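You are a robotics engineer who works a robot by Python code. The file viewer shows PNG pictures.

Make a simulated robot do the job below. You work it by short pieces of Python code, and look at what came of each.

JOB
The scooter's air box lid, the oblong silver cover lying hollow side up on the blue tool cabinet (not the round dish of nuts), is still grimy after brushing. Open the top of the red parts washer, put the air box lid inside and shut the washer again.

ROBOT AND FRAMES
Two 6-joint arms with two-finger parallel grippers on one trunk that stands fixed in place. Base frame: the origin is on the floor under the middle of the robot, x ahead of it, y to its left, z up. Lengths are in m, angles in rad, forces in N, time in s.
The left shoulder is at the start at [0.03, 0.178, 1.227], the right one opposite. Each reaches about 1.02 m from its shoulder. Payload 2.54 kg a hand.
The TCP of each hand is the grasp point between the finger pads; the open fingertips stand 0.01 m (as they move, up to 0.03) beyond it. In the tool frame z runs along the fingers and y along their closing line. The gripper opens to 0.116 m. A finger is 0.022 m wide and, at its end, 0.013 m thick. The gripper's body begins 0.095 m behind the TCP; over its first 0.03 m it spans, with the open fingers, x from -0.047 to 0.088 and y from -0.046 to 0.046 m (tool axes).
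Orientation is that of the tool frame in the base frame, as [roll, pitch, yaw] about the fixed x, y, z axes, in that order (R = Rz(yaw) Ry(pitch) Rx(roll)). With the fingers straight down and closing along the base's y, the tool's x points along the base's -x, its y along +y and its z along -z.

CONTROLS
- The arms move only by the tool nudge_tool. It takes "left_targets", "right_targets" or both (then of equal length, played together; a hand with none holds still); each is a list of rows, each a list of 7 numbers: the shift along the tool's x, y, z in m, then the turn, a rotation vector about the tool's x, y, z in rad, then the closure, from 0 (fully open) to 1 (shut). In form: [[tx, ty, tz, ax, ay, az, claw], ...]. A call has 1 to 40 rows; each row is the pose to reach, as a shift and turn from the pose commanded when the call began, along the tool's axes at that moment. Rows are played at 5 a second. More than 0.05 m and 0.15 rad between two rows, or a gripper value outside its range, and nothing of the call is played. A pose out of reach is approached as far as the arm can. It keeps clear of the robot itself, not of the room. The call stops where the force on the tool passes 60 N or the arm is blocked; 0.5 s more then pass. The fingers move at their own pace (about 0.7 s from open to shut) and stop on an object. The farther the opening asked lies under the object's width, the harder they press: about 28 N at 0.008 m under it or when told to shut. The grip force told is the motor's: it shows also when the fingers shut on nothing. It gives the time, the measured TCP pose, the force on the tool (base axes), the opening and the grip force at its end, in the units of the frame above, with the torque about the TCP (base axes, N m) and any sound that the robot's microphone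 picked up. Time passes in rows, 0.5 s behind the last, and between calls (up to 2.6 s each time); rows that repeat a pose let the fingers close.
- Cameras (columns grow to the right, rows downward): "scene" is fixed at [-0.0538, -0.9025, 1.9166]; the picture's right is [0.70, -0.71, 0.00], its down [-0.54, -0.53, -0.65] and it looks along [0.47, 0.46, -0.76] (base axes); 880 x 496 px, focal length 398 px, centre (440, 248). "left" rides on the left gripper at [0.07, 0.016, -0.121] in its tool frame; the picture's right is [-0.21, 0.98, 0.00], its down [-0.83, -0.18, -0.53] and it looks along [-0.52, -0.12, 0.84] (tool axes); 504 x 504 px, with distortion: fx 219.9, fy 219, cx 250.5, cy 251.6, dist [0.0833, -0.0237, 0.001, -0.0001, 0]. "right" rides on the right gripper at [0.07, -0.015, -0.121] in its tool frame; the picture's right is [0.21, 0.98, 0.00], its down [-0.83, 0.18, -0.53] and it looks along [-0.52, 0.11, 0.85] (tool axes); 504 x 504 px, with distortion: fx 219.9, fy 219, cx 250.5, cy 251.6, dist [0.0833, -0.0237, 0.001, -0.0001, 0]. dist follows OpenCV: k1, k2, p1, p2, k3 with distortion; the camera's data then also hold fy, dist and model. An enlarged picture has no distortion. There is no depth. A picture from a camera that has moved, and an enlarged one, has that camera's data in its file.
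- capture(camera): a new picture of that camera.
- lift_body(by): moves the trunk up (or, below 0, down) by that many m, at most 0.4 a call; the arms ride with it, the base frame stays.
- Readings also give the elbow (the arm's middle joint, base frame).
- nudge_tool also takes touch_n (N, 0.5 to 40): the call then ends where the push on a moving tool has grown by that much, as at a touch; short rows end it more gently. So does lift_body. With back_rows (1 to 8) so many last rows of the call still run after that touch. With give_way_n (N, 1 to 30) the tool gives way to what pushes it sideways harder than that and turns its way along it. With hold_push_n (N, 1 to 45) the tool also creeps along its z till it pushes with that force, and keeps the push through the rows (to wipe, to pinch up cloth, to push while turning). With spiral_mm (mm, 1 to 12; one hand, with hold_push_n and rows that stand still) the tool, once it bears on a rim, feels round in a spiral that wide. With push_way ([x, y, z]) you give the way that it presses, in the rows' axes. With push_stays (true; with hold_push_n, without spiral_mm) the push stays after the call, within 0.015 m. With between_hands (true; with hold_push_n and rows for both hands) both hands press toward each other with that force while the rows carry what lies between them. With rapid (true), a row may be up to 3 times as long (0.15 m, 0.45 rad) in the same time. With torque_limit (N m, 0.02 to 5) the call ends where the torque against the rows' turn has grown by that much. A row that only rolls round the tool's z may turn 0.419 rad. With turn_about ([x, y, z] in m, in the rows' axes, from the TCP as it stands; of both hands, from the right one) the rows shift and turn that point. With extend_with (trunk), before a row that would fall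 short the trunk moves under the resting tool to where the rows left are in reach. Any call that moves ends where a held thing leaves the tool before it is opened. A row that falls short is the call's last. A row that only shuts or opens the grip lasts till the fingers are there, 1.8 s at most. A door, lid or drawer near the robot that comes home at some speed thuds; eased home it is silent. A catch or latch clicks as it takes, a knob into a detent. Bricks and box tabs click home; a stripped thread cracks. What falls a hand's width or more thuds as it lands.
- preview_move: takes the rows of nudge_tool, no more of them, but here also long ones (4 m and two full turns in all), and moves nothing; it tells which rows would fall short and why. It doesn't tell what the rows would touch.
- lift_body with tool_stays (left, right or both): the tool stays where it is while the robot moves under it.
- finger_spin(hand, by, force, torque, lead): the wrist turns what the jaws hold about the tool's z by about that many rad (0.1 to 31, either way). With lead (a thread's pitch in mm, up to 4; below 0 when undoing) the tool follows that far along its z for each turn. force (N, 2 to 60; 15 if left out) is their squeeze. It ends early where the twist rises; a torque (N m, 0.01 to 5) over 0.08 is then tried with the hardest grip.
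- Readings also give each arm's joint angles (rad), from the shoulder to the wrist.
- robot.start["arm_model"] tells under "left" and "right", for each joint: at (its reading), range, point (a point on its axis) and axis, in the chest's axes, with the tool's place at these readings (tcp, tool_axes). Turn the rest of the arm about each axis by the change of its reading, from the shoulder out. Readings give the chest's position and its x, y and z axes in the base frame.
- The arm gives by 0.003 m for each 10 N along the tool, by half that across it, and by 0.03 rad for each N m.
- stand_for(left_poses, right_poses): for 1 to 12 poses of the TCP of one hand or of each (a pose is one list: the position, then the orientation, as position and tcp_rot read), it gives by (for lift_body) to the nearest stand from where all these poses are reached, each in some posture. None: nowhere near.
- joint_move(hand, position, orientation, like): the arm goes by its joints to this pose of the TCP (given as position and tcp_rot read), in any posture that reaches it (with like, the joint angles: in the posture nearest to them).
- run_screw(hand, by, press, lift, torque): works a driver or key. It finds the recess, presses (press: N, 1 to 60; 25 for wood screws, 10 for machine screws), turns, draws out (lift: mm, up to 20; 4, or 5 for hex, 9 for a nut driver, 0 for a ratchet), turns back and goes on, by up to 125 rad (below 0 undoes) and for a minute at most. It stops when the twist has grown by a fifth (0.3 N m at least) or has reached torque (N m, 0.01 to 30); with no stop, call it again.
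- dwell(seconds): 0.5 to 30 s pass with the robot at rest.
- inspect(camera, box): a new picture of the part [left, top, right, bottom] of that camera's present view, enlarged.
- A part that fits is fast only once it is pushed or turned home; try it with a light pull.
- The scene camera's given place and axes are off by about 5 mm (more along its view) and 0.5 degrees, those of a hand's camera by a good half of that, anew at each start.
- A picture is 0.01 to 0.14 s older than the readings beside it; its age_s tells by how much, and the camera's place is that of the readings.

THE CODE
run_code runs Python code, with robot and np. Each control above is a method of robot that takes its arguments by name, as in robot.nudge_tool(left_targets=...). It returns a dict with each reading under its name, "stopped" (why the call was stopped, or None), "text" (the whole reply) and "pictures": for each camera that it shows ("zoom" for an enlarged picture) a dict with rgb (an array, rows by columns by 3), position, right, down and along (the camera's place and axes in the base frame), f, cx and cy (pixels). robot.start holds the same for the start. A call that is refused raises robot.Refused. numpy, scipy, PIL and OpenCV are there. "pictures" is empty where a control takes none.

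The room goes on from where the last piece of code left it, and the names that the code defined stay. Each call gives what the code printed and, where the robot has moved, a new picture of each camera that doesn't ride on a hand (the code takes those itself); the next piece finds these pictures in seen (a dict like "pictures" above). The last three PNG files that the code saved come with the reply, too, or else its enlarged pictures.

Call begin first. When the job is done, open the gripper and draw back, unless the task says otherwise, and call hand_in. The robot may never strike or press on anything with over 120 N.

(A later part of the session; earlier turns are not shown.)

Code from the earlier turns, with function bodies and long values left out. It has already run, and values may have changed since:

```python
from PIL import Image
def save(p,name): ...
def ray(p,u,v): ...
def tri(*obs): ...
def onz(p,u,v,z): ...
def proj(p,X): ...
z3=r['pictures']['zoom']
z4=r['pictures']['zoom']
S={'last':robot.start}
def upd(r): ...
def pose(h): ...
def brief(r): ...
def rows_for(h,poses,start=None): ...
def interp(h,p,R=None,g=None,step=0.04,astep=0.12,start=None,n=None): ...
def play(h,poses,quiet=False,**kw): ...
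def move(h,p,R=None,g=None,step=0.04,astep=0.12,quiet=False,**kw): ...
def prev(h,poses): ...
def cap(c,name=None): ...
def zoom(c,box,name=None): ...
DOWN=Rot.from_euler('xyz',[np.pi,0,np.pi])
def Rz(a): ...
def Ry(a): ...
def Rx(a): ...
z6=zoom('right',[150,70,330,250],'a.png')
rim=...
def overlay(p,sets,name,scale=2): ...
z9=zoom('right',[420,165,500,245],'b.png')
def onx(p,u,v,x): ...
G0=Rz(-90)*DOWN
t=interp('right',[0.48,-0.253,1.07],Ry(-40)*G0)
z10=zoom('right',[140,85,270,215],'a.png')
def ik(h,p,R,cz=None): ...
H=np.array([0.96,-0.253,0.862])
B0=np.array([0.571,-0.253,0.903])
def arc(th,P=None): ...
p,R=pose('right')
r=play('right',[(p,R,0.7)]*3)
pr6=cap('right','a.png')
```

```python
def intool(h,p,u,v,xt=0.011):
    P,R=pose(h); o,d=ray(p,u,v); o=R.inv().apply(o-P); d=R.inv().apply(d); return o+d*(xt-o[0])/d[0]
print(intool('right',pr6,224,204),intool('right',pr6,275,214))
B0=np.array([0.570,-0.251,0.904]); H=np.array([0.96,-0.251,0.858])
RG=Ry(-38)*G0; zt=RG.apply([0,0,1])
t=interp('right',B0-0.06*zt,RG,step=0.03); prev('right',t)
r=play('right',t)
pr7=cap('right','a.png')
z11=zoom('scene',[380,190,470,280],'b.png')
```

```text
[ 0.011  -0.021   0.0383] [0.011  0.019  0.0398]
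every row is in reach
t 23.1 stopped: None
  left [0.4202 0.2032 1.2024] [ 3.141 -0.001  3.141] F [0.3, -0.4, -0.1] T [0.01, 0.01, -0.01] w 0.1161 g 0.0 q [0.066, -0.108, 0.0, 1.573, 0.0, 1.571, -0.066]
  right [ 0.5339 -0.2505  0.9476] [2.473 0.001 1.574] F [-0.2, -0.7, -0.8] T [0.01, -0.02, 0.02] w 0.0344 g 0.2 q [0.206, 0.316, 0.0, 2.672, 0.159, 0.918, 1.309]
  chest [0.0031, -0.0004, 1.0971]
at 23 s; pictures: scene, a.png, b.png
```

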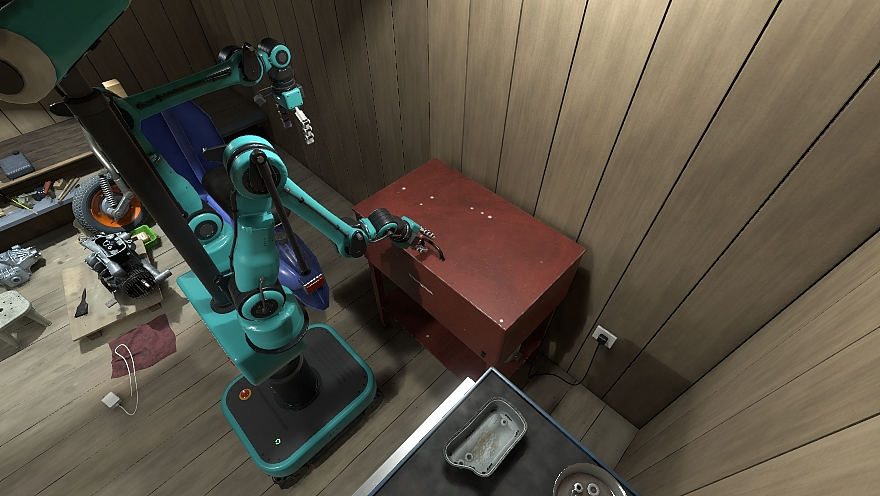

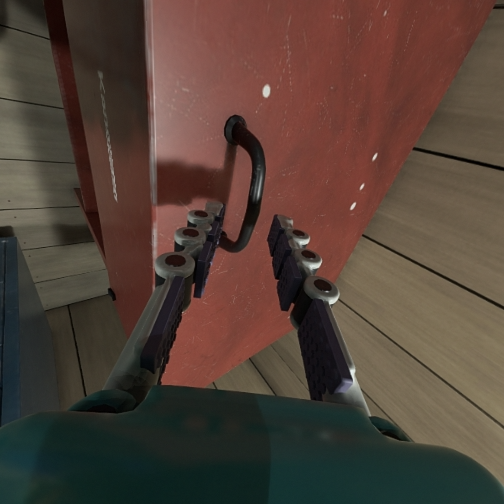

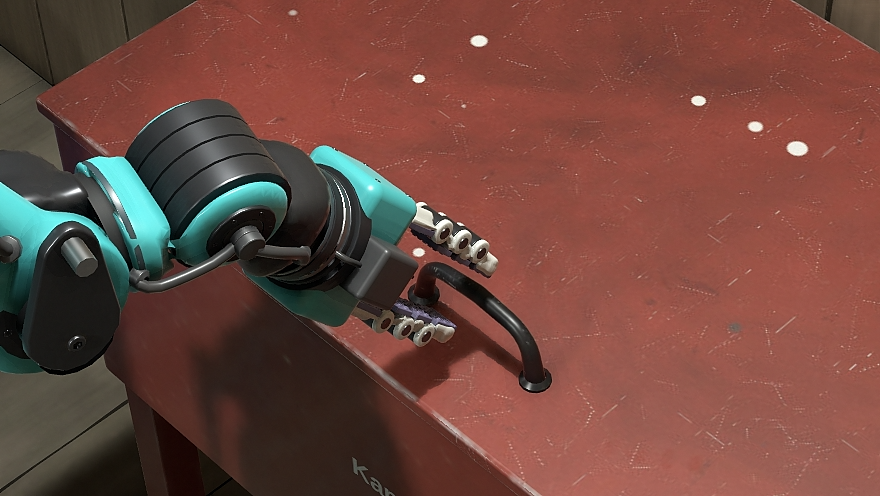

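```python
P,R=pose('right')
for u,v in[(259,170),(258,185),(255,200),(252,215)]:
    X=onx(pr7,u,v,0.570); print(X,R.inv().apply(X-P))
print(tri((pr7,234,129),(z10,265,110),(z4,332,252),(z3,329,211)))
r=move('right',B0-0.008*zt,RG,step=0.015,touch_n=5)
pr8=cap('right','a.png')
z11=zoom('scene',[390,205,470,285],'b.png')
```

```text
[ 0.57   -0.2167  0.904 ] [0.0338 0.0014 0.0566]
[ 0.57   -0.2273  0.9068] [0.0232 0.0031 0.0544]
[ 0.57   -0.2394  0.9074] [0.011  0.0035 0.0539]
[ 0.57   -0.2525  0.9082] [-0.0021  0.0039  0.0533]
(array([ 0.5725, -0.1996,  0.859 ]), [0.0025, 0.0026, 0.003, 0.0025])
t 25.6 stopped: None
  left [0.4207 0.2031 1.2022] [ 3.141 -0.001  3.141] F [-0.1, 0.4, 0.3] T [0.01, 0.0, -0.02] w 0.1161 g 0.1 q [0.066, -0.108, 0.0, 1.573, -0.002, 1.571, -0.066]
  right [ 0.5632 -0.2504  0.913 ] [2.487 0.    1.571] F [-0.4, -0.5, -0.3] T [-0.04, 0.0, -0.01] w 0.0344 g 0.0 q [0.187, 0.487, 0.0, 2.752, 0.143, 0.927, 1.333]
  chest [0.0027, -0.0003, 1.0974]
at 26 s; pictures: scene, a.png, b.png
```

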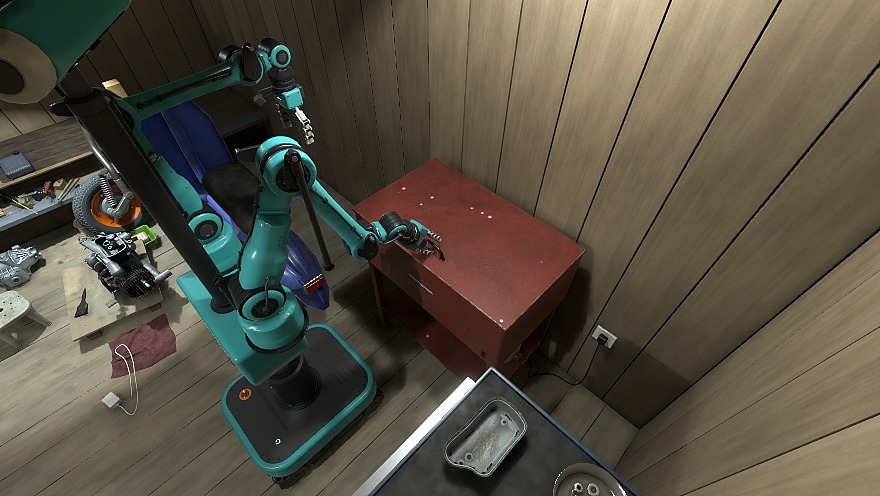

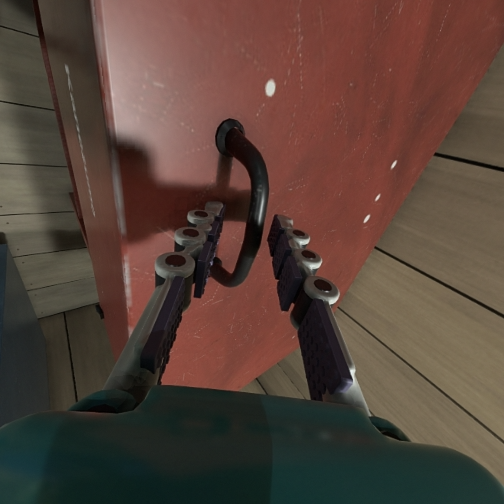

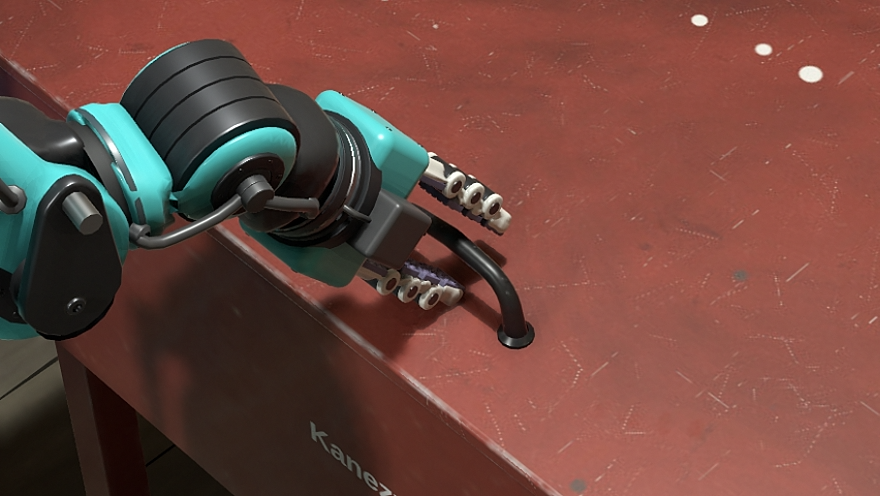

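```python
P,R=pose('right')
print(intool('right',pr8,256,226,0.0),intool('right',pr8,259,200,0.02))
r=move('right',P+R.apply([0,0.003,0.007]),R,step=0.005,touch_n=5)
P,R=pose('right')
r=play('right',[(P,R,0.85),(P,R,1.0),(P,R,1.0),(P,R,1.0)])
pr9=cap('right','a.png')
z11=zoom('scene',[390,205,470,285],'b.png')
```

```text
[0.     0.0058 0.031 ] [0.02   0.0033 0.0316]
t 26.8 stopped: stopped in row 2 (right hand): the force on the tool changed by as much as was asked; the commanded pose now lies on the row's line, as far along as the tool got
  left [0.4207 0.2032 1.2022] [ 3.141 -0.001  3.141] F [-1.0, -0.6, -0.4] T [0.01, 0.0, -0.03] w 0.1161 g 0.1 q [0.066, -0.106, 0.0, 1.573, -0.002, 1.571, -0.066]
  right [ 0.5682 -0.2509  0.9111] [2.487 0.    1.571] F [1.4, 0.1, 0.8] T [0.03, -0.02, 0.01] w 0.0344 g 0.2 q [0.185, 0.497, 0.0, 2.751, 0.141, 0.927, 1.335]
  chest [0.0026, -0.0003, 1.0974]
t 28.1 stopped: None
  left [0.4206 0.2032 1.2043] [ 3.141 -0.001  3.141] F [0.1, 0.1, -1.1] T [0.0, -0.01, 0.0] w 0.1161 g 0.0 q [0.066, -0.106, 0.0, 1.573, -0.002, 1.571, -0.066]
  right [ 0.5682 -0.2512  0.9123] [2.483 0.004 1.573] F [1.7, -1.0, 3.3] T [0.01, 0.0, 0.27] w 0.0104 g 27.5 q [0.185, 0.496, 0.0, 2.752, 0.138, 0.922, 1.337]
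  chest [0.0027, -0.0002, 1.0974]
at 28 s; pictures: scene, a.png, b.png
```

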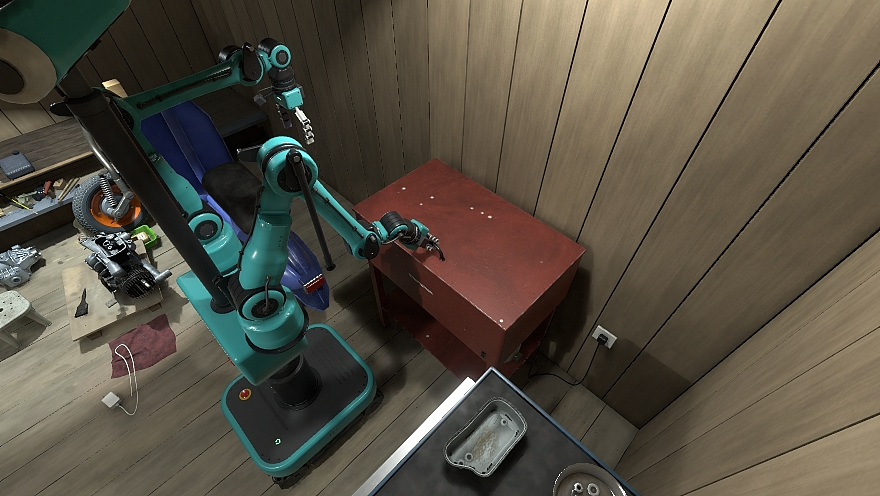

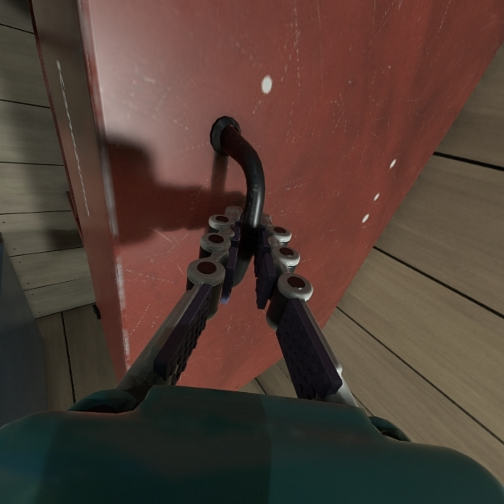

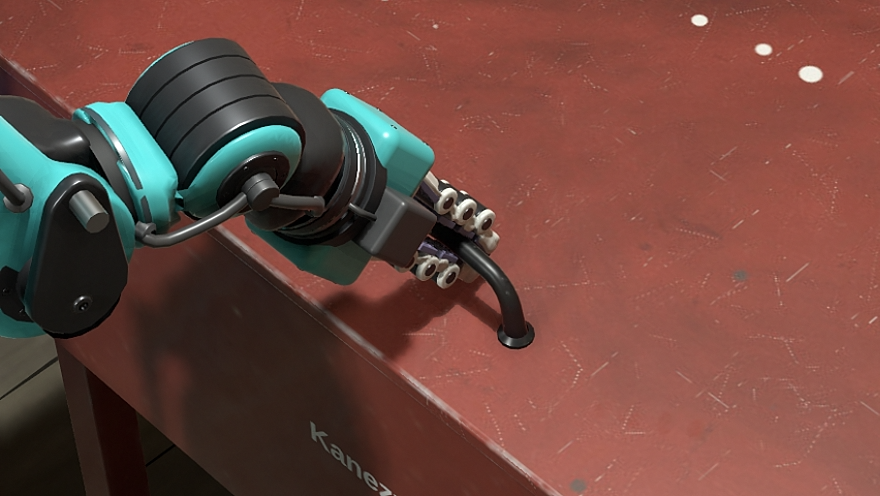

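```python
P0,R0=pose('right'); P0=P0-np.array([0,0,0.001])
def lidpose(th,g=1.0): return (H+Ry(th).apply(P0-H),Ry(th)*R0,g)
r=play('right',[lidpose(a) for a in (0.5,1,2,3,4,5,6,7,8,8,8)])
print(r['text'])
pr9=cap('right','a.png')
```

```text
t 30.4 stopped: None
  left [0.4207 0.2031 1.2043] [ 3.141 -0.001  3.141] F [0.1, -0.7, 0.2] T [-0.03, 0.0, 0.0] w 0.1161 g 0.1 q [0.066, -0.108, 0.0, 1.571, -0.002, 1.571, -0.066]
  right [ 0.5793 -0.2508  0.9646] [2.624 0.003 1.569] F [1.0, 0.7, -4.7] T [-0.01, 0.12, 0.26] w 0.0104 g 27.3 q [0.168, 0.354, 0.0, 2.454, 0.093, 1.058, 1.377]
  chest [0.0031, -0.0002, 1.0974]
time: 30.4
left_position: [0.4207, 0.2031, 1.2043]
left_tcp_rot: [3.141, -0.001, 3.141]
left_ft_force: [0.1, -0.7, 0.2]
left_mean force: [-0.08, -0.18, 0.05]
left_torque: [-0.03, 0.0, 0.0]
left_gripper_width: 0.1161
left_grip_force: 0.1
left_joint angles: [0.066, -0.108, 0.0, 1.571, -0.002, 1.571, -0.066]
left_elbow: [-0.0069, 0.1745, 1.4478]
right_position: [0.5793, -0.2508, 0.9646]
right_tcp_rot: [2.624, 0.003, 1.569]
right_ft_force: [1.0, 0.7, -4.7]
right_mean force: [0.24, 1.43, -4.08]
right_torque: [-0.01, 0.12, 0.26]
right_gripper_width: 0.0104
right_grip_force: 27.3
right_joint angles: [0.168, 0.354, 0.0, 2.454, 0.093, 1.058, 1.377]
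right_elbow: [0.1528, -0.1993, 1.4307]
right joints allow a turn about the tool's z of: [1.571, -4.363]
trunk travel left (down, up): [-0.147, 0.393]
chest position: [0.0031, -0.0002, 1.0974]
chest axes: [[1.0, 0.0, -0.0026], [0.0, 1.0, 0.0001], [0.0026, -0.0001, 1.0]]
at 30 s; pictures: scene, a.png
```

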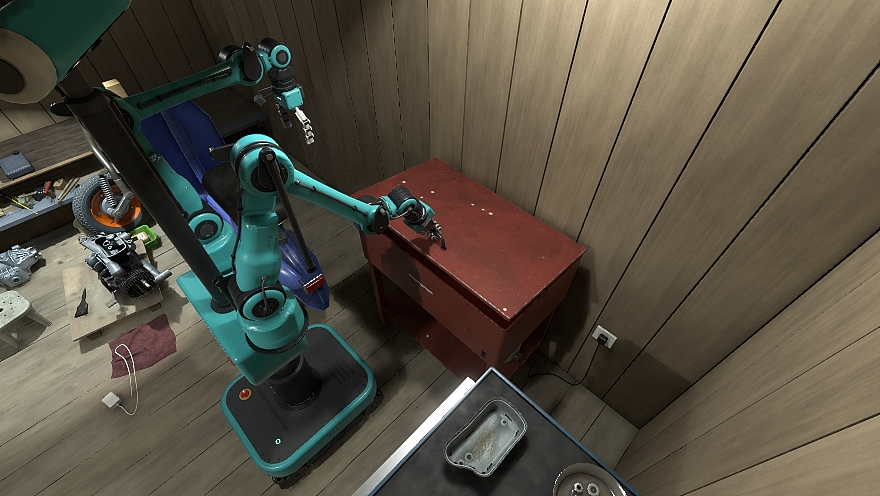

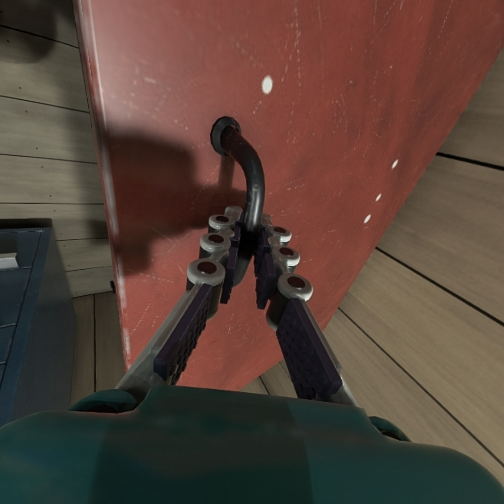

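```python
def lf(r,th):
    F=np.array(r.get('right_mean force',r['right_ft_force'])); Fl=Ry(th).inv().apply(F); print('th',th,'force in lid axes (radial->hinge, y, normal)',Fl)
r=play('right',[lidpose(a) for a in list(np.arange(10,25.1,1.5))+[25]*4]); lf(r,25)
r=play('right',[lidpose(a) for a in [24.3,23.6,23,22.5,22,22,22,22,22]]); lf(r,22)
```

```text
t 33.5 stopped: None
  left [0.4206 0.2035 1.2042] [-3.14  -0.001  3.141] F [0.9, -0.6, -0.2] T [0.01, 0.07, 0.01] w 0.1161 g 0.0 q [0.066, -0.108, 0.0, 1.571, -0.002, 1.571, -0.068]
  right [ 0.6267 -0.2508  1.0712] [2.923 0.001 1.575] F [-1.2, 2.1, -4.2] T [0.01, 0.06, -0.01] w 0.0104 g 27.6 q [0.134, 0.401, 0.0, 1.92, 0.031, 1.351, 1.429]
  chest [0.0031, 0.0, 1.0974]
th 25 force in lid axes (radial->hinge, y, normal) [ 0.1638  2.9    -3.8296]
t 35.4 stopped: None
  left [0.4205 0.2035 1.2043] [-3.14  -0.001  3.141] F [-1.0, -0.7, -0.6] T [-0.03, 0.01, 0.0] w 0.1161 g 0.0 q [0.066, -0.108, 0.0, 1.573, -0.002, 1.571, -0.066]
  right [ 0.6171 -0.2505  1.0549] [2.867 0.    1.574] F [-1.0, 3.3, 0.6] T [0.2, 0.13, 0.02] w 0.0104 g 27.3 q [0.141, 0.365, 0.0, 1.998, 0.044, 1.299, 1.421]
  chest [0.0029, 0.0001, 1.0974]
th 22 force in lid axes (radial->hinge, y, normal) [ 0.024   2.08   -0.4864]
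at 35 s; pictures: scene
```

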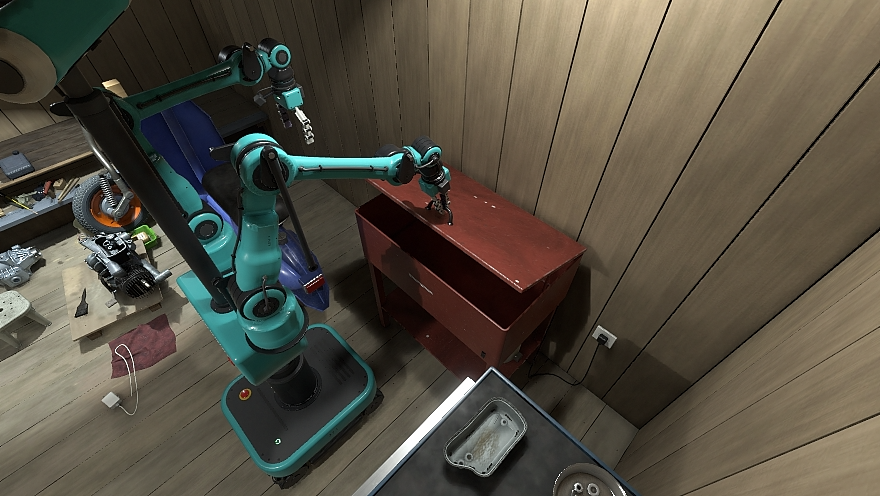

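```python
r=play('right',[lidpose(a) for a in list(np.arange(23,32.1,1.5))+[32]*2]); lf(r,32)
r=upd(robot.lift_body(by=0.22,tool_stays='right')); brief(r)
t=[lidpose(a) for a in list(np.arange(33,45.1,1.5))+[45]*4]
prev('right',t)
```

```text
t 37.3 stopped: None
  left [0.4197 0.2044 1.2035] [-3.14  -0.001  3.141] F [-0.7, 0.0, 0.3] T [-0.02, 0.02, -0.02] w 0.1161 g 0.1 q [0.066, -0.108, 0.0, 1.571, -0.002, 1.569, -0.066]
  right [ 0.6561 -0.2498  1.1103] [3.039 0.003 1.574] F [-4.2, 4.5, -0.8] T [0.0, 0.15, 0.01] w 0.0104 g 27.5 q [0.122, 0.529, 0.0, 1.719, 0.012, 1.468, 1.445]
  chest [0.0021, 0.0006, 1.0976]
th 32 force in lid axes (radial->hinge, y, normal) [-2.4445  4.24   -1.7869]
t 41.2 stopped: None
  left [0.4197 0.2044 1.4217] [-3.14  -0.001  3.141] F [0.2, 0.2, -0.1] T [-0.05, 0.02, -0.01] w 0.1161 g 0.0 q [0.066, -0.108, 0.0, 1.569, -0.002, 1.571, -0.066]
  right [ 0.6564 -0.2498  1.1107] [3.039 0.002 1.574] F [-3.3, 5.2, 0.1] T [0.03, 0.04, -0.05] w 0.0104 g 26.8 q [0.122, 0.791, 0.0, 2.271, 0.012, 1.466, 1.445]
  chest [0.0035, 0.0007, 1.3167]
every row is in reach
at 41 s; pictures: scene
```

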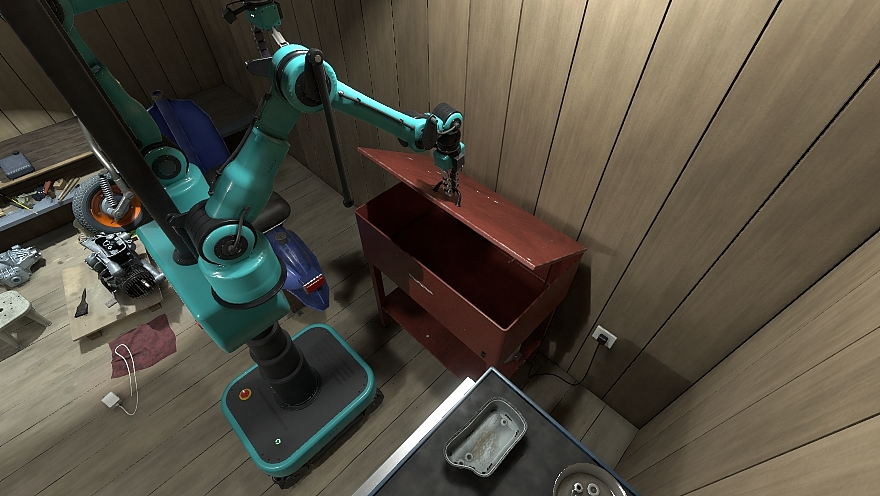

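```python
def relieve(r,th,k=0.0003):
    global P0,R0
    P,R=pose('right'); F=np.array(r.get('right_mean force',r['right_ft_force'])); Fl=Ry(th).inv().apply(F); Fl[2]=0
    P0=H+Ry(th).inv().apply(P-H)+k*Fl; R0=Ry(th).inv()*R
relieve(r,32)
r=play('right',[lidpose(a) for a in list(np.arange(33,45.1,1.5))+[45]*5]); lf(r,45)
relieve(r,45)
r=play('right',[lidpose(a) for a in [44.3,43.6,43,42.5,42,42,42,42,42,42]]); lf(r,42)
z11=zoom('scene',[340,130,610,380],'b.png')
pr9=cap('right','a.png')
```

```text
t 44.0 stopped: None
  left [0.4202 0.2036 1.4236] [ 3.141 -0.001  3.141] F [0.3, -0.3, -0.3] T [-0.06, 0.01, 0.0] w 0.1161 g 0.1 q [0.066, -0.112, 0.0, 1.567, -0.002, 1.569, -0.066]
  right [ 0.7201 -0.2514  1.1724] [-3.015  0.001  1.574] F [-3.2, 0.6, -1.9] T [-0.01, 0.05, 0.01] w 0.0104 g 27.2 q [0.099, 1.037, 0.0, 1.815, -0.016, 1.695, 1.466]
  chest [0.0045, -0.0, 1.3163]
th 45 force in lid axes (radial->hinge, y, normal) [-0.5303  0.95   -3.1749]
t 46.1 stopped: None
  left [0.4205 0.2032 1.4236] [ 3.141 -0.001  3.141] F [1.3, 0.6, -1.1] T [0.0, 0.0, -0.01] w 0.1161 g 0.0 q [0.066, -0.113, 0.0, 1.566, 0.0, 1.569, -0.066]
  right [ 0.704  -0.2504  1.1597] [-3.072  0.002  1.575] F [2.3, -1.4, -1.5] T [0.01, 0.06, 0.0] w 0.0104 g 27.1 q [0.105, 0.941, 0.0, 1.943, -0.009, 1.637, 1.463]
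  chest [0.004, -0.0008, 1.3167]
th 42 force in lid axes (radial->hinge, y, normal) [ 2.6305 -1.12    0.0675]
at 46 s; pictures: scene, b.png, a.png
```

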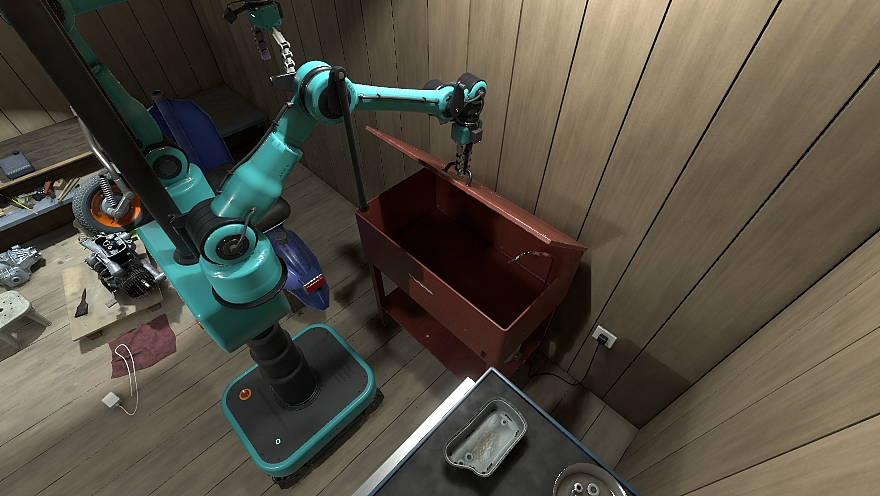

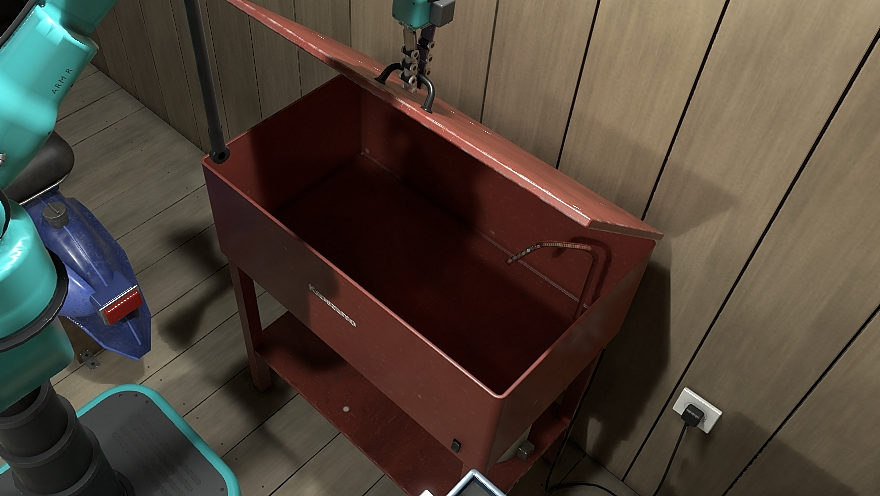

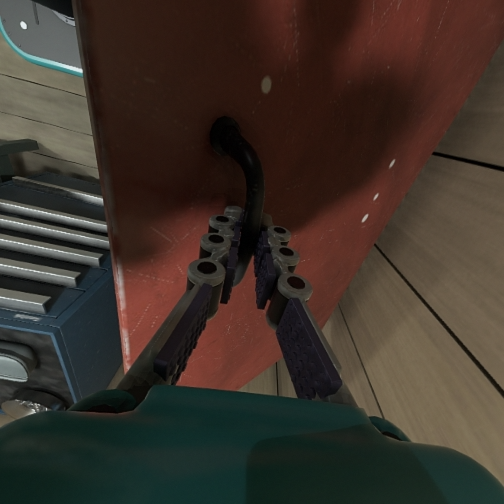

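```python
def ony(p,u,v,y):
    o,d=ray(p,u,v);return o+d*(y-o[1])/d[1]
print('floor corner',onx(z11,362,152,0.945),ony(z11,362,152,0.12))
print('rod end',ony(z11,220,155,-0.26),ony(z11,220,155,-0.21), S['last']['right_elbow'])
relieve(r,42)
bt=np.array([0,0,0.006])   # bar in tool frame
BAR0=P0+R0.apply(bt); print(BAR0, R0.as_euler('xyz'))
def lidpose2(th,tilt,g=1.0):
    R=Ry(tilt)*G0; B=H+Ry(th).apply(BAR0-H); return (B-R.apply(bt),R,g)
r=upd(robot.lift_body(by=0.09,tool_stays='right')); brief(r)
for th,ti in[(42,4),(50,2),(55,-2),(60,-7),(65,-13)]:
    p_,R_,_=lidpose2(th,ti); print(th,p_,ik('right',p_,R_))
t=[lidpose2(a,b) for a,b in zip(np.linspace(43,52,10),np.linspace(4,1,10))]; t+=[t[-1]]*4
r=play('right',t); lf(r,52)
pr9=cap('right','a.png')
```

```text
floor corner [0.945  0.1042 0.5856] [0.9607 0.12   0.5647]
rod end [ 0.3322 -0.26    1.2307] [ 0.3622 -0.21    1.1773] [0.3128, -0.2063, 1.5281]
[ 0.5724 -0.2507  0.9062] [2.4781 0.0043 1.5726]
t 48.1 stopped: None
  left [0.4211 0.2037 1.5117] [ 3.141 -0.001  3.141] F [-0.6, 0.0, -0.2] T [0.02, -0.01, 0.0] w 0.1161 g 0.1 q [0.066, -0.112, 0.0, 1.566, -0.002, 1.569, -0.066]
  right [ 0.7036 -0.2504  1.1594] [-3.072  0.     1.575] F [-2.9, -1.6, -1.3] T [0.02, 0.02, 0.01] w 0.0104 g 27.5 q [0.105, 1.073, 0.0, 2.112, -0.009, 1.637, 1.463]
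  chest [0.0036, -0.0016, 1.4048]
42 [ 0.7046 -0.2507  1.1592] {'a': np.float64(-0.1), 'q2': np.float64(1.09), 'q4': np.float64(2.1), 'q6': np.float64(1.64), 'L': np.float64(0.595), 'W': array([ 0.722, -0.251,  1.404]), 'el': array([ 0.342, -0.212,  1.569])}
50 [ 0.748  -0.2507  1.1919] {'a': np.float64(-0.1), 'q2': np.float64(1.15), 'q4': np.float64(1.92), 'q6': np.float64(1.61), 'L': np.float64(0.63), 'W': array([ 0.757, -0.251,  1.437]), 'el': array([ 0.352, -0.211,  1.55 ])}
55 [ 0.7769 -0.2507  1.2092] {'a': np.float64(-0.1), 'q2': np.float64(1.18), 'q4': np.float64(1.84), 'q6': np.float64(1.54), 'L': np.float64(0.643), 'W': array([ 0.768, -0.251,  1.454]), 'el': array([ 0.356, -0.211,  1.541])}
60 [ 0.8072 -0.2507  1.2238] {'a': np.float64(-0.09), 'q2': np.float64(1.21), 'q4': np.float64(1.77), 'q6': np.float64(1.45), 'L': np.float64(0.653), 'W': array([ 0.777, -0.251,  1.467]), 'el': array([ 0.359, -0.211,  1.532])}
65 [ 0.8385 -0.2507  1.2355] {'a': np.float64(-0.09), 'q2': np.float64(1.23), 'q4': np.float64(1.72), 'q6': np.float64(1.34), 'L': np.float64(0.66), 'W': array([ 0.783, -0.251,  1.474]), 'el': array([ 0.363, -0.211,  1.523])}
t 51.0 stopped: None
  left [0.4202 0.205  1.511 ] [ 3.141 -0.001  3.141] F [-0.6, -0.1, 0.4] T [0.04, -0.02, -0.02] w 0.1161 g 0.1 q [0.068, -0.112, 0.0, 1.564, 0.0, 1.569, -0.068]
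  right [ 0.7587 -0.2512  1.198 ] [-3.118 -0.001  1.569] F [-3.6, -0.4, -1.2] T [0.07, 0.18, -0.12] w 0.01 g 27.5 q [0.099, 1.159, 0.0, 1.885, 0.0, 1.593, 1.473]
  chest [0.0036, -0.0016, 1.4049]
th 52 force in lid axes (radial->hinge, y, normal) [-0.3293 -1.32   -3.8162]
at 51 s; pictures: scene, a.png
```

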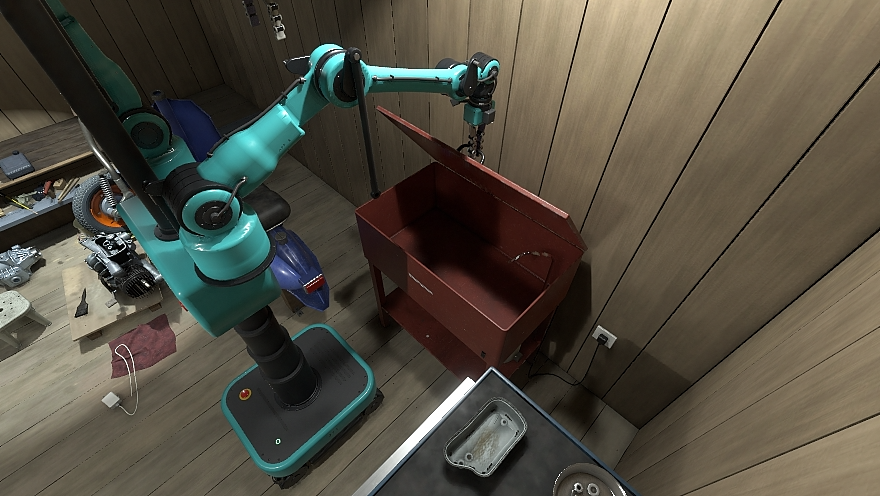

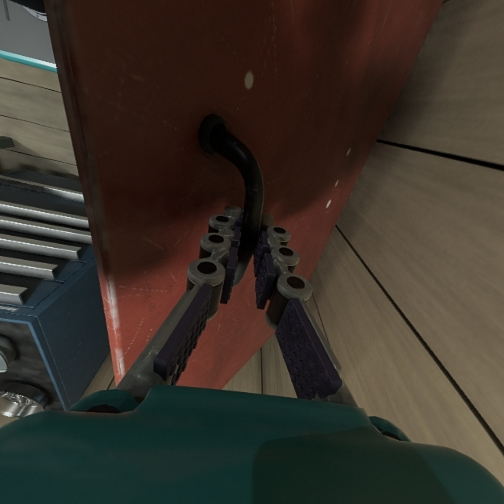

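```python
def relieve2(r,th,k=0.0003):
    global BAR0
    P,R=pose('right'); F=np.array(r.get('right_mean force',r['right_ft_force'])); Fl=Ry(th).inv().apply(F); Fl[2]=0
    BAR0=H+Ry(th).inv().apply(P+R.apply(bt)-H)+k*Fl
relieve2(r,52)
t=[lidpose2(a,b) for a,b in zip(np.linspace(53,60,8),np.linspace(0,-7,8))]; t+=[t[-1]]*4
r=play('right',t); lf(r,60)
if r['stopped'] is None and np.linalg.norm(r['right_mean force'])<10:
    relieve2(r,60)
    t=[lidpose2(a,b) for a,b in zip(np.linspace(61,66,7),np.linspace(-8,-14,7))]; t+=[t[-1]]*4
    r=play('right',t); lf(r,66)
pr9=cap('right','a.png')
z11=zoom('scene',[420,60,600,240],'b.png')
```

```text
t 53.5 stopped: None
  left [0.4215 0.2055 1.5112] [ 3.141 -0.001  3.141] F [-0.1, 0.5, -1.1] T [0.03, -0.05, -0.03] w 0.1161 g 0.2 q [0.068, -0.115, 0.0, 1.562, 0.0, 1.569, -0.068]
  right [ 0.8073 -0.2503  1.2234] [3.015 0.001 1.565] F [-0.7, 0.8, -5.9] T [0.04, 0.17, -0.11] w 0.01 g 27.9 q [0.096, 1.175, 0.0, 1.794, 0.009, 1.44, 1.478]
  chest [0.0059, -0.0004, 1.4043]
th 60 force in lid axes (radial->hinge, y, normal) [ 5.0483  0.91   -3.8961]
t 55.8 stopped: None
  left [0.421  0.2053 1.5114] [ 3.141 -0.001  3.141] F [0.1, -0.2, 0.5] T [-0.01, -0.03, -0.01] w 0.1161 g 0.0 q [0.068, -0.113, 0.0, 1.562, 0.0, 1.569, -0.068]
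  right [ 0.8455 -0.251   1.2366] [2.898 0.002 1.573] F [-2.9, -1.0, -2.2] T [0.07, 0.17, -0.25] w 0.01 g 28.3 q [0.096, 1.22, 0.0, 1.723, 0.023, 1.326, 1.47]
  chest [0.0052, -0.0009, 1.4052]
th 66 force in lid axes (radial->hinge, y, normal) [ 1.1452 -1.22   -3.2793]
at 56 s; pictures: scene, a.png, b.png
```

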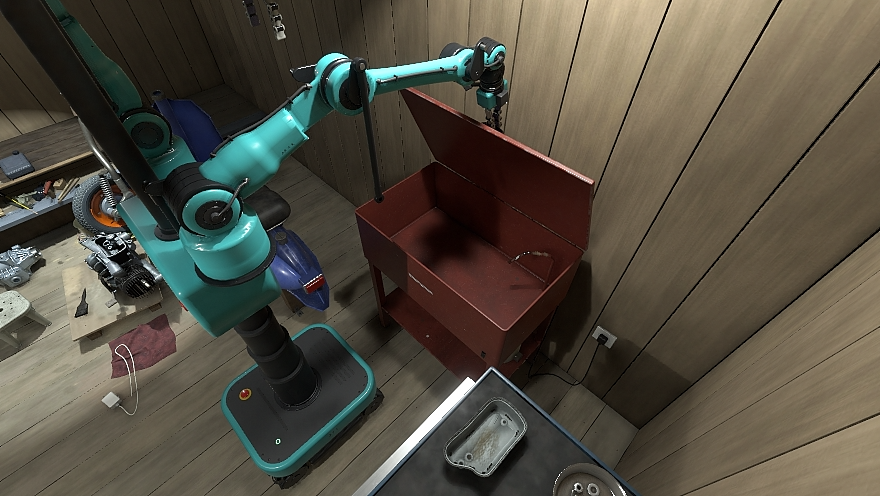

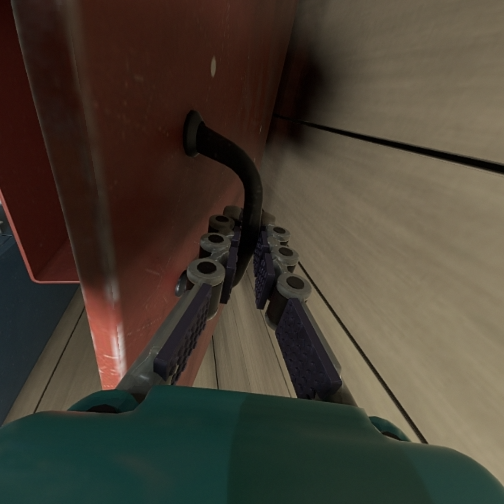

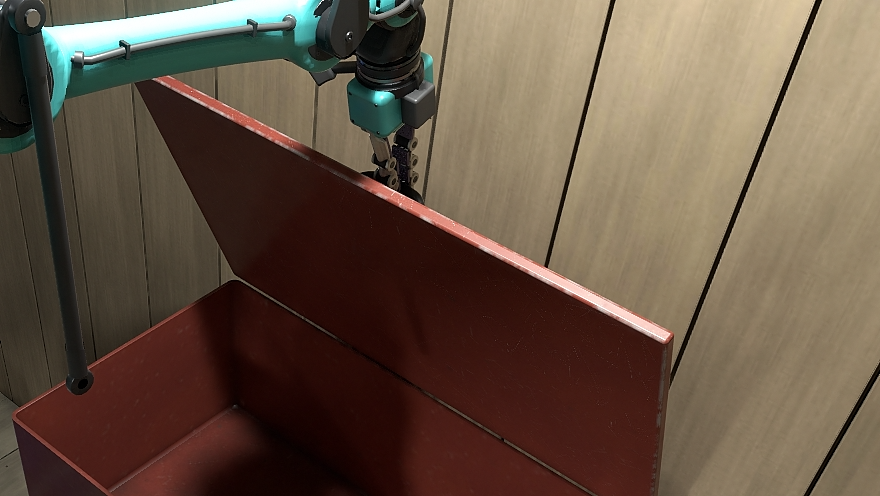

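```python
P,R=pose('right'); POPEN=(P.copy(),R)
r=play('right',[(P,R,0.88),(P,R,0.82),(P,R,0.76),(P,R,0.76)])
pa=cap('right'); 
r=upd(robot.dwell(seconds=5)); brief(r); print(r.get('right_mean force'))
pb=cap('right')
Image.fromarray(np.hstack([pa['rgb'],pb['rgb']]).astype(np.uint8)).save('a.png')
z12=zoom('scene',[420,60,600,240],'b.png')
```

```text
t 57.4 stopped: None
  left [0.4211 0.2055 1.5113] [ 3.141 -0.001  3.141] F [0.0, 0.0, 0.7] T [-0.01, 0.01, 0.05] w 0.1161 g 0.1 q [0.068, -0.113, 0.0, 1.562, 0.0, 1.569, -0.068]
  right [ 0.8455 -0.2509  1.2369] [2.896 0.004 1.582] F [-0.3, -0.1, 0.4] T [0.0, -0.02, 0.03] w 0.0277 g 0.0 q [0.096, 1.215, 0.0, 1.726, 0.021, 1.323, 1.463]
  chest [0.0054, -0.0006, 1.4052]
t 62.4 stopped: None
  left [0.4211 0.2055 1.5113] [ 3.141 -0.001  3.141] F [-0.6, 0.2, -0.3] T [0.0, 0.0, 0.0] w 0.1161 g 0.0 q [0.068, -0.113, 0.0, 1.562, 0.0, 1.569, -0.068]
  right [ 0.8455 -0.2508  1.237 ] [2.896 0.004 1.582] F [-0.4, -0.1, 0.0] T [0.0, -0.01, -0.01] w 0.0277 g 0.0 q [0.094, 1.215, 0.0, 1.726, 0.021, 1.323, 1.463]
  chest [0.0054, -0.0006, 1.4052]
[-0.12, 0.06, 0.06]
at 62 s; pictures: scene, a.png, b.png
```

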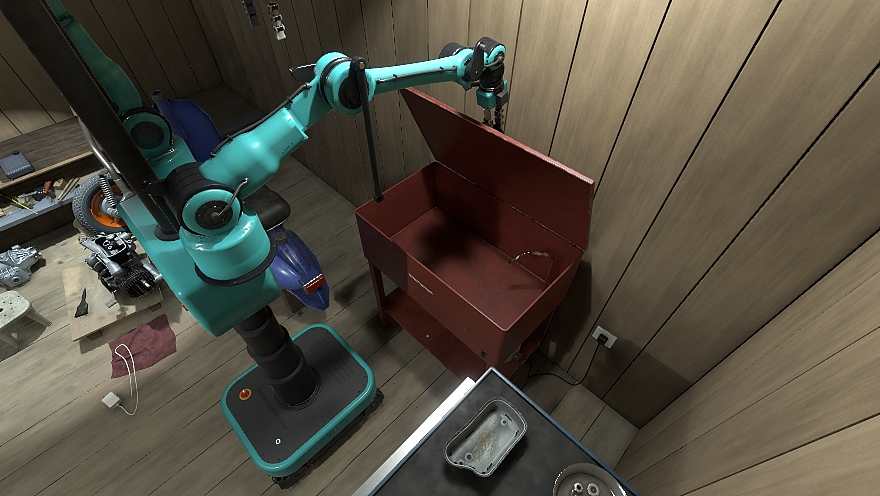

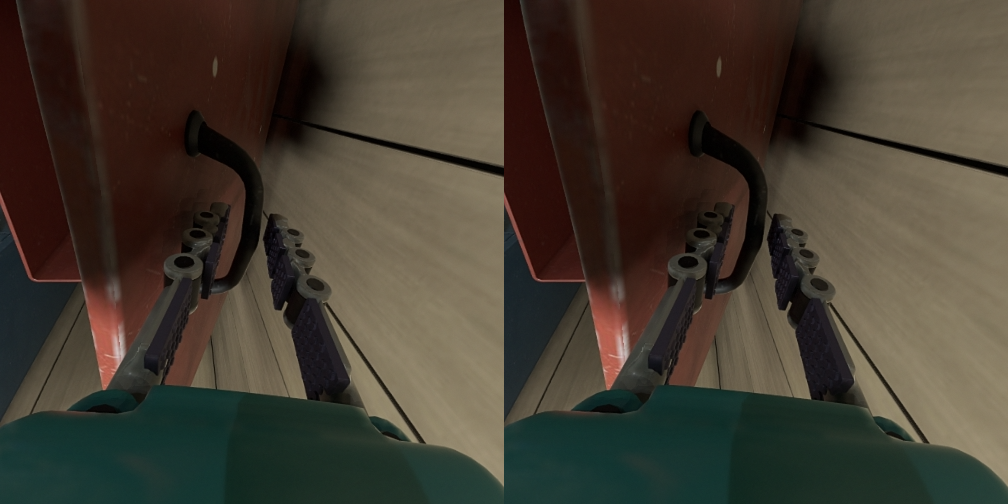

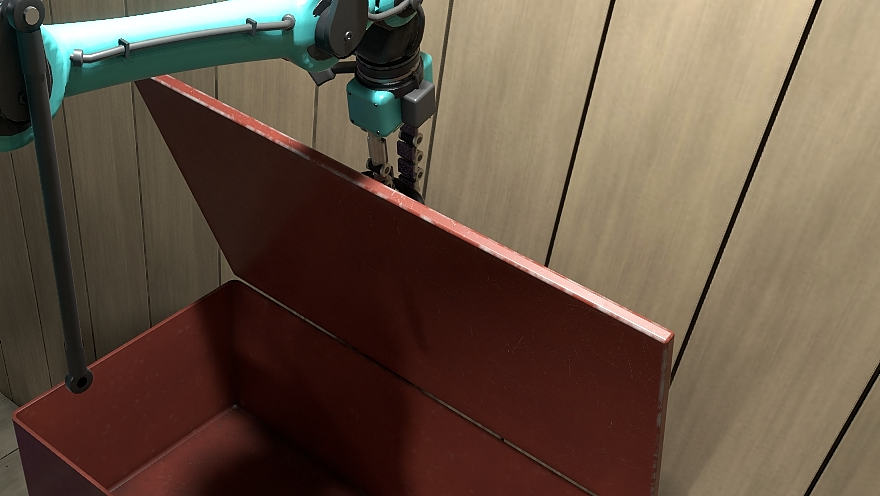

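```python
P,R=pose('right'); zt=R.apply([0,0,1])
t=interp('right',P-0.06*zt,R,step=0.015); prev('right',t)
r=play('right',t,touch_n=4)
if r['stopped'] is None:
    t=interp('right',P-0.13*zt,R,step=0.02); print(ik('right',P-0.13*zt,R)); prev('right',t)
    r=play('right',t)
pr9=cap('right','a.png')
```

```text
every row is in reach
t 65.4 stopped: None
  left [0.421  0.2056 1.5113] [ 3.141 -0.001  3.141] F [-0.6, -0.1, 0.2] T [0.01, 0.0, -0.01] w 0.1161 g 0.1 q [0.068, -0.113, 0.0, 1.562, -0.002, 1.569, -0.068]
  right [ 0.8317 -0.2505  1.296 ] [2.896 0.004 1.582] F [0.4, 1.2, 0.5] T [0.0, -0.02, 0.01] w 0.0277 g 0.0 q [0.098, 1.101, 0.0, 1.662, 0.023, 1.323, 1.461]
  chest [0.0052, -0.0006, 1.4052]
{'a': np.float64(-0.1), 'q2': np.float64(1.01), 'q4': np.float64(1.55), 'q6': np.float64(1.33), 'L': np.float64(0.655), 'W': array([ 0.754, -0.25 ,  1.601]), 'el': array([ 0.33 , -0.208,  1.594])}
every row is in reach
t 66.8 stopped: None
  left [0.42   0.2051 1.5121] [ 3.141 -0.001  3.141] F [-0.2, -0.4, 0.3] T [-0.05, 0.01, 0.0] w 0.1161 g 0.0 q [0.068, -0.113, 0.0, 1.564, -0.002, 1.569, -0.068]
  right [ 0.8119 -0.2493  1.3631] [2.896 0.004 1.582] F [-0.1, 0.0, 0.8] T [0.0, 0.01, -0.03] w 0.0277 g 0.0 q [0.099, 0.995, 0.0, 1.555, 0.023, 1.323, 1.459]
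  chest [0.0049, -0.0005, 1.4052]
at 67 s; pictures: scene, a.png
```

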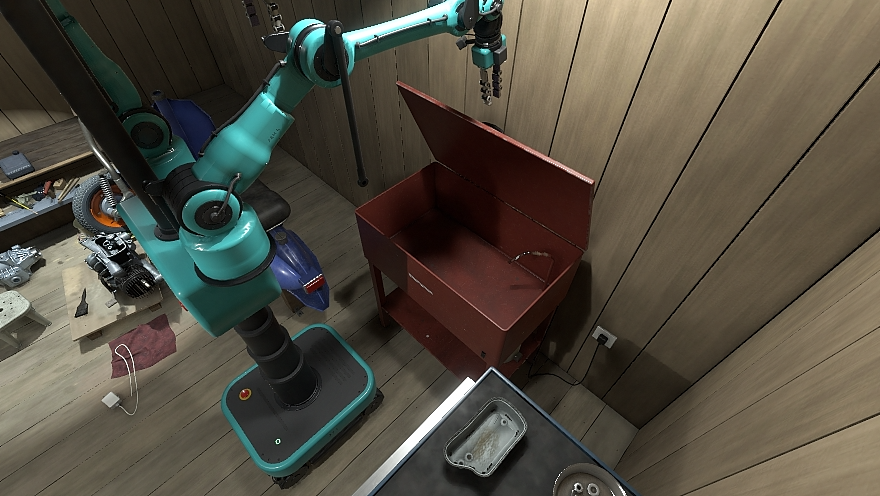

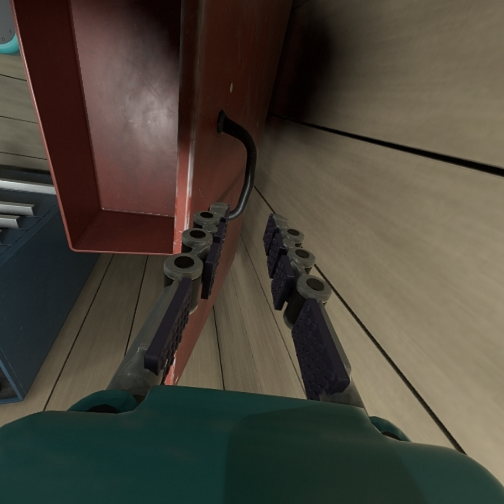

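```python
PRET=pose('right')
r=move('right',[0.60,-0.25,1.37],R)
r=move('right',[0.56,-0.27,1.20],G0)
pr10=cap('right','a.png')
z13=zoom('scene',[340,130,610,380],'b.png')
```

```text
t 69.2 stopped: None
  left [0.4211 0.204  1.5133] [ 3.141 -0.001  3.141] F [0.7, -0.2, 0.3] T [-0.01, 0.03, 0.01] w 0.1161 g 0.1 q [0.066, -0.108, 0.0, 1.564, -0.002, 1.571, -0.066]
  right [ 0.601  -0.2487  1.3692] [2.897 0.004 1.582] F [-0.3, 0.1, 1.1] T [-0.01, 0.02, 0.01] w 0.0277 g 0.0 q [0.136, 0.326, 0.0, 1.984, 0.031, 1.325, 1.419]
  chest [0.0035, -0.0002, 1.4056]
t 71.8 stopped: None
  left [0.4209 0.2038 1.5133] [ 3.141 -0.001  3.141] F [-0.8, 0.4, -1.0] T [0.0, 0.03, 0.0] w 0.1161 g 0.2 q [0.066, -0.11, 0.0, 1.564, -0.002, 1.571, -0.066]
  right [ 0.5633 -0.2721  1.1995] [3.14  0.001 1.563] F [0.3, -0.7, -0.8] T [0.05, -0.02, -0.02] w 0.0277 g 0.1 q [0.175, 0.653, 0.0, 2.393, 0.0, 1.566, 1.403]
  chest [0.0037, -0.0004, 1.4056]
at 72 s; pictures: scene, a.png, b.png
```

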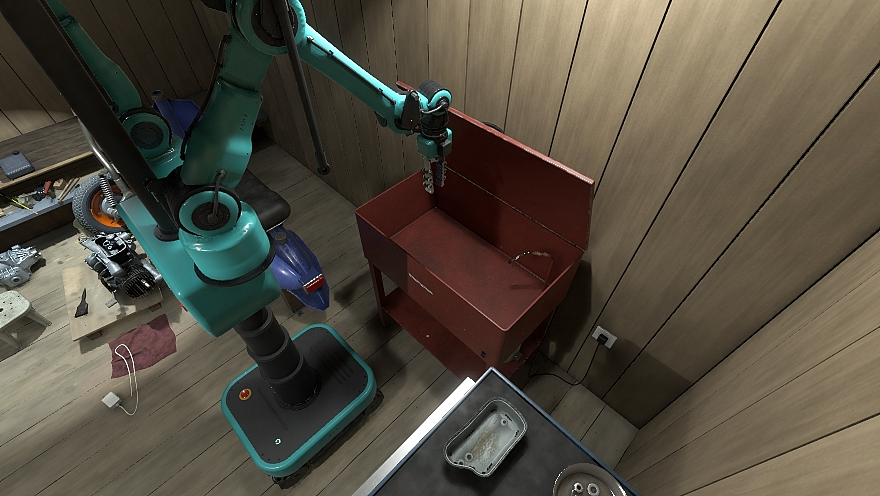

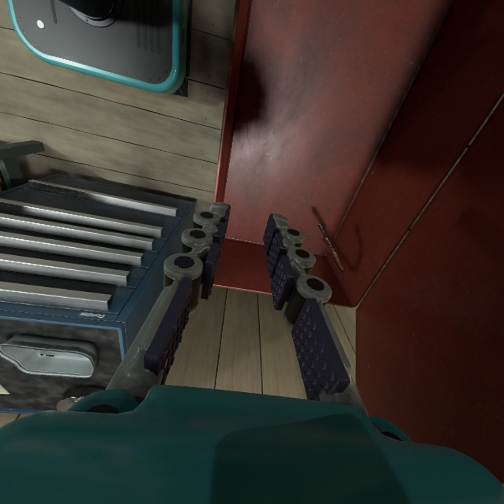

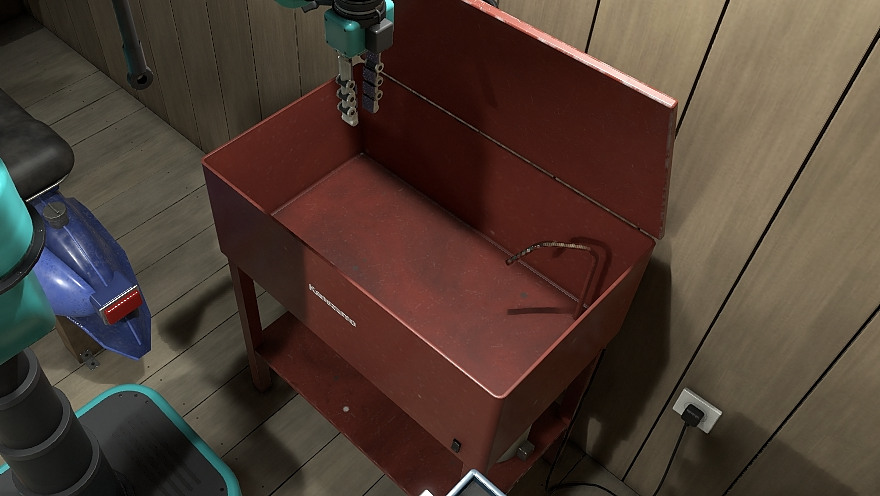

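```python
print('nozzle tip',tri((z13,508,263),(pr10,313,207)))
print('back floor edge',onx(z13,500,245,0.95),onx(pr10,400,120,0.95))
r=upd(robot.lift_body(by=-0.25,tool_stays='right')); brief(r)
t=interp('right',[0.205,-0.745,1.13],DOWN,g=0.68); prev('right',t)
r=play('right',t)
pr11=cap('right','a.png')
```

```text
nozzle tip (array([ 0.8035, -0.4078,  0.703 ]), [0.0259, 0.0259])
back floor edge [ 0.95   -0.3204  0.5806] [ 0.95   -0.1462  0.6092]
t 75.9 stopped: None
  left [0.421  0.2036 1.2635] [ 3.141 -0.001  3.141] F [0.5, 0.2, -0.1] T [0.02, 0.01, -0.01] w 0.1161 g 0.0 q [0.068, -0.108, 0.0, 1.573, 0.0, 1.571, -0.068]
  right [ 0.5631 -0.2715  1.2015] [3.138 0.001 1.563] F [-0.2, -0.3, -0.3] T [-0.02, -0.03, 0.05] w 0.0277 g 0.0 q [0.173, 0.328, 0.0, 1.712, -0.002, 1.566, 1.405]
  chest [0.0032, -0.0003, 1.1582]
every row is in reach
t 80.0 stopped: None
  left [0.4203 0.2026 1.2623] [ 3.141 -0.001  3.141] F [0.5, -0.2, 0.1] T [0.01, 0.0, -0.01] w 0.1161 g 0.0 q [0.068, -0.105, 0.0, 1.576, 0.0, 1.571, -0.068]
  right [ 0.2062 -0.7455  1.1274] [ 3.138 -0.004 -3.139] F [-0.8, -0.3, 0.2] T [0.01, 0.02, 0.02] w 0.0367 g 0.2 q [1.272, 0.529, 0.0, 1.848, 0.0, 1.574, -1.276]
  chest [0.0007, -0.0014, 1.1584]
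at 80 s; pictures: scene, a.png
```

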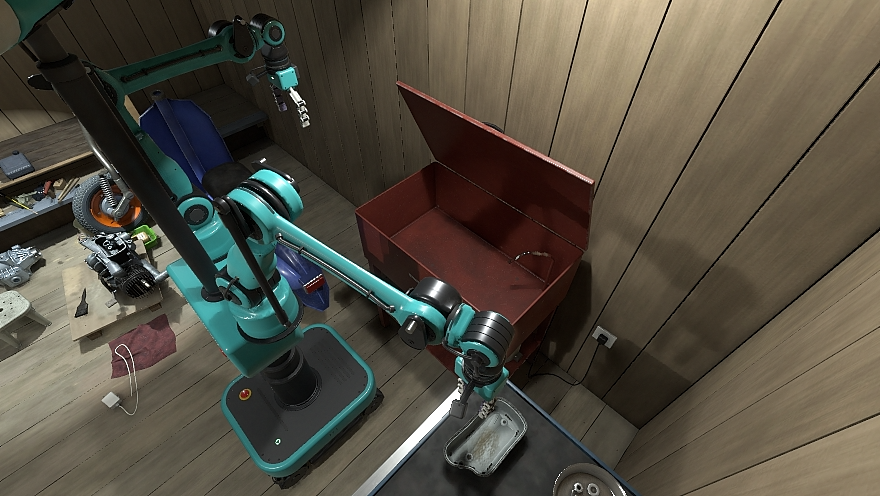

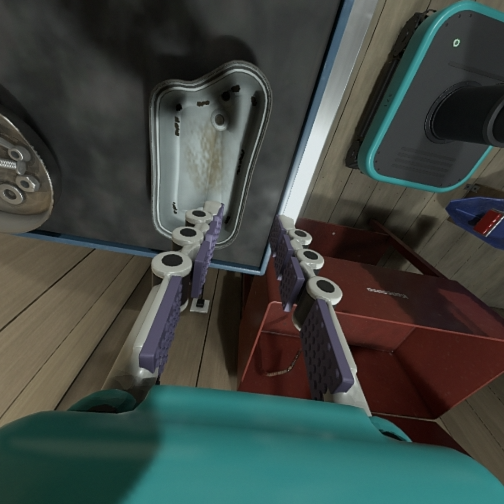

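```python
print('nozzle',tri((pr11,267,374),(z13,508,263)))
r=move('right',[0.203,-0.745,1.06],DOWN,step=0.025)
pr12=cap('right')
sets=[([onz(z6,u,v,z) for u,v in rim],c) for z,c in[(0.99,'yellow'),(1.0,'cyan')]]
P,R=pose('right')
sets.append(([np.array([P[0],P[1],0.995])],'red'))
overlay(pr12,sets,'a.png')
```

```text
nozzle (array([ 0.6302, -0.5694,  0.9738]), [0.0436, 0.0436])
t 81.2 stopped: None
  left [0.4203 0.2029 1.2623] [ 3.141 -0.001  3.141] F [0.1, -0.5, 1.9] T [-0.03, -0.01, 0.02] w 0.1161 g 0.0 q [0.07, -0.105, 0.0, 1.576, 0.0, 1.571, -0.07]
  right [ 0.2021 -0.7444  1.0604] [-3.141  0.002 -3.137] F [-0.4, 0.3, -0.2] T [0.01, 0.04, 0.01] w 0.0367 g 0.0 q [1.279, 0.59, 0.0, 2.033, 0.003, 1.566, -1.281]
  chest [0.0007, -0.0014, 1.1584]
at 81 s; pictures: scene, a.png
```

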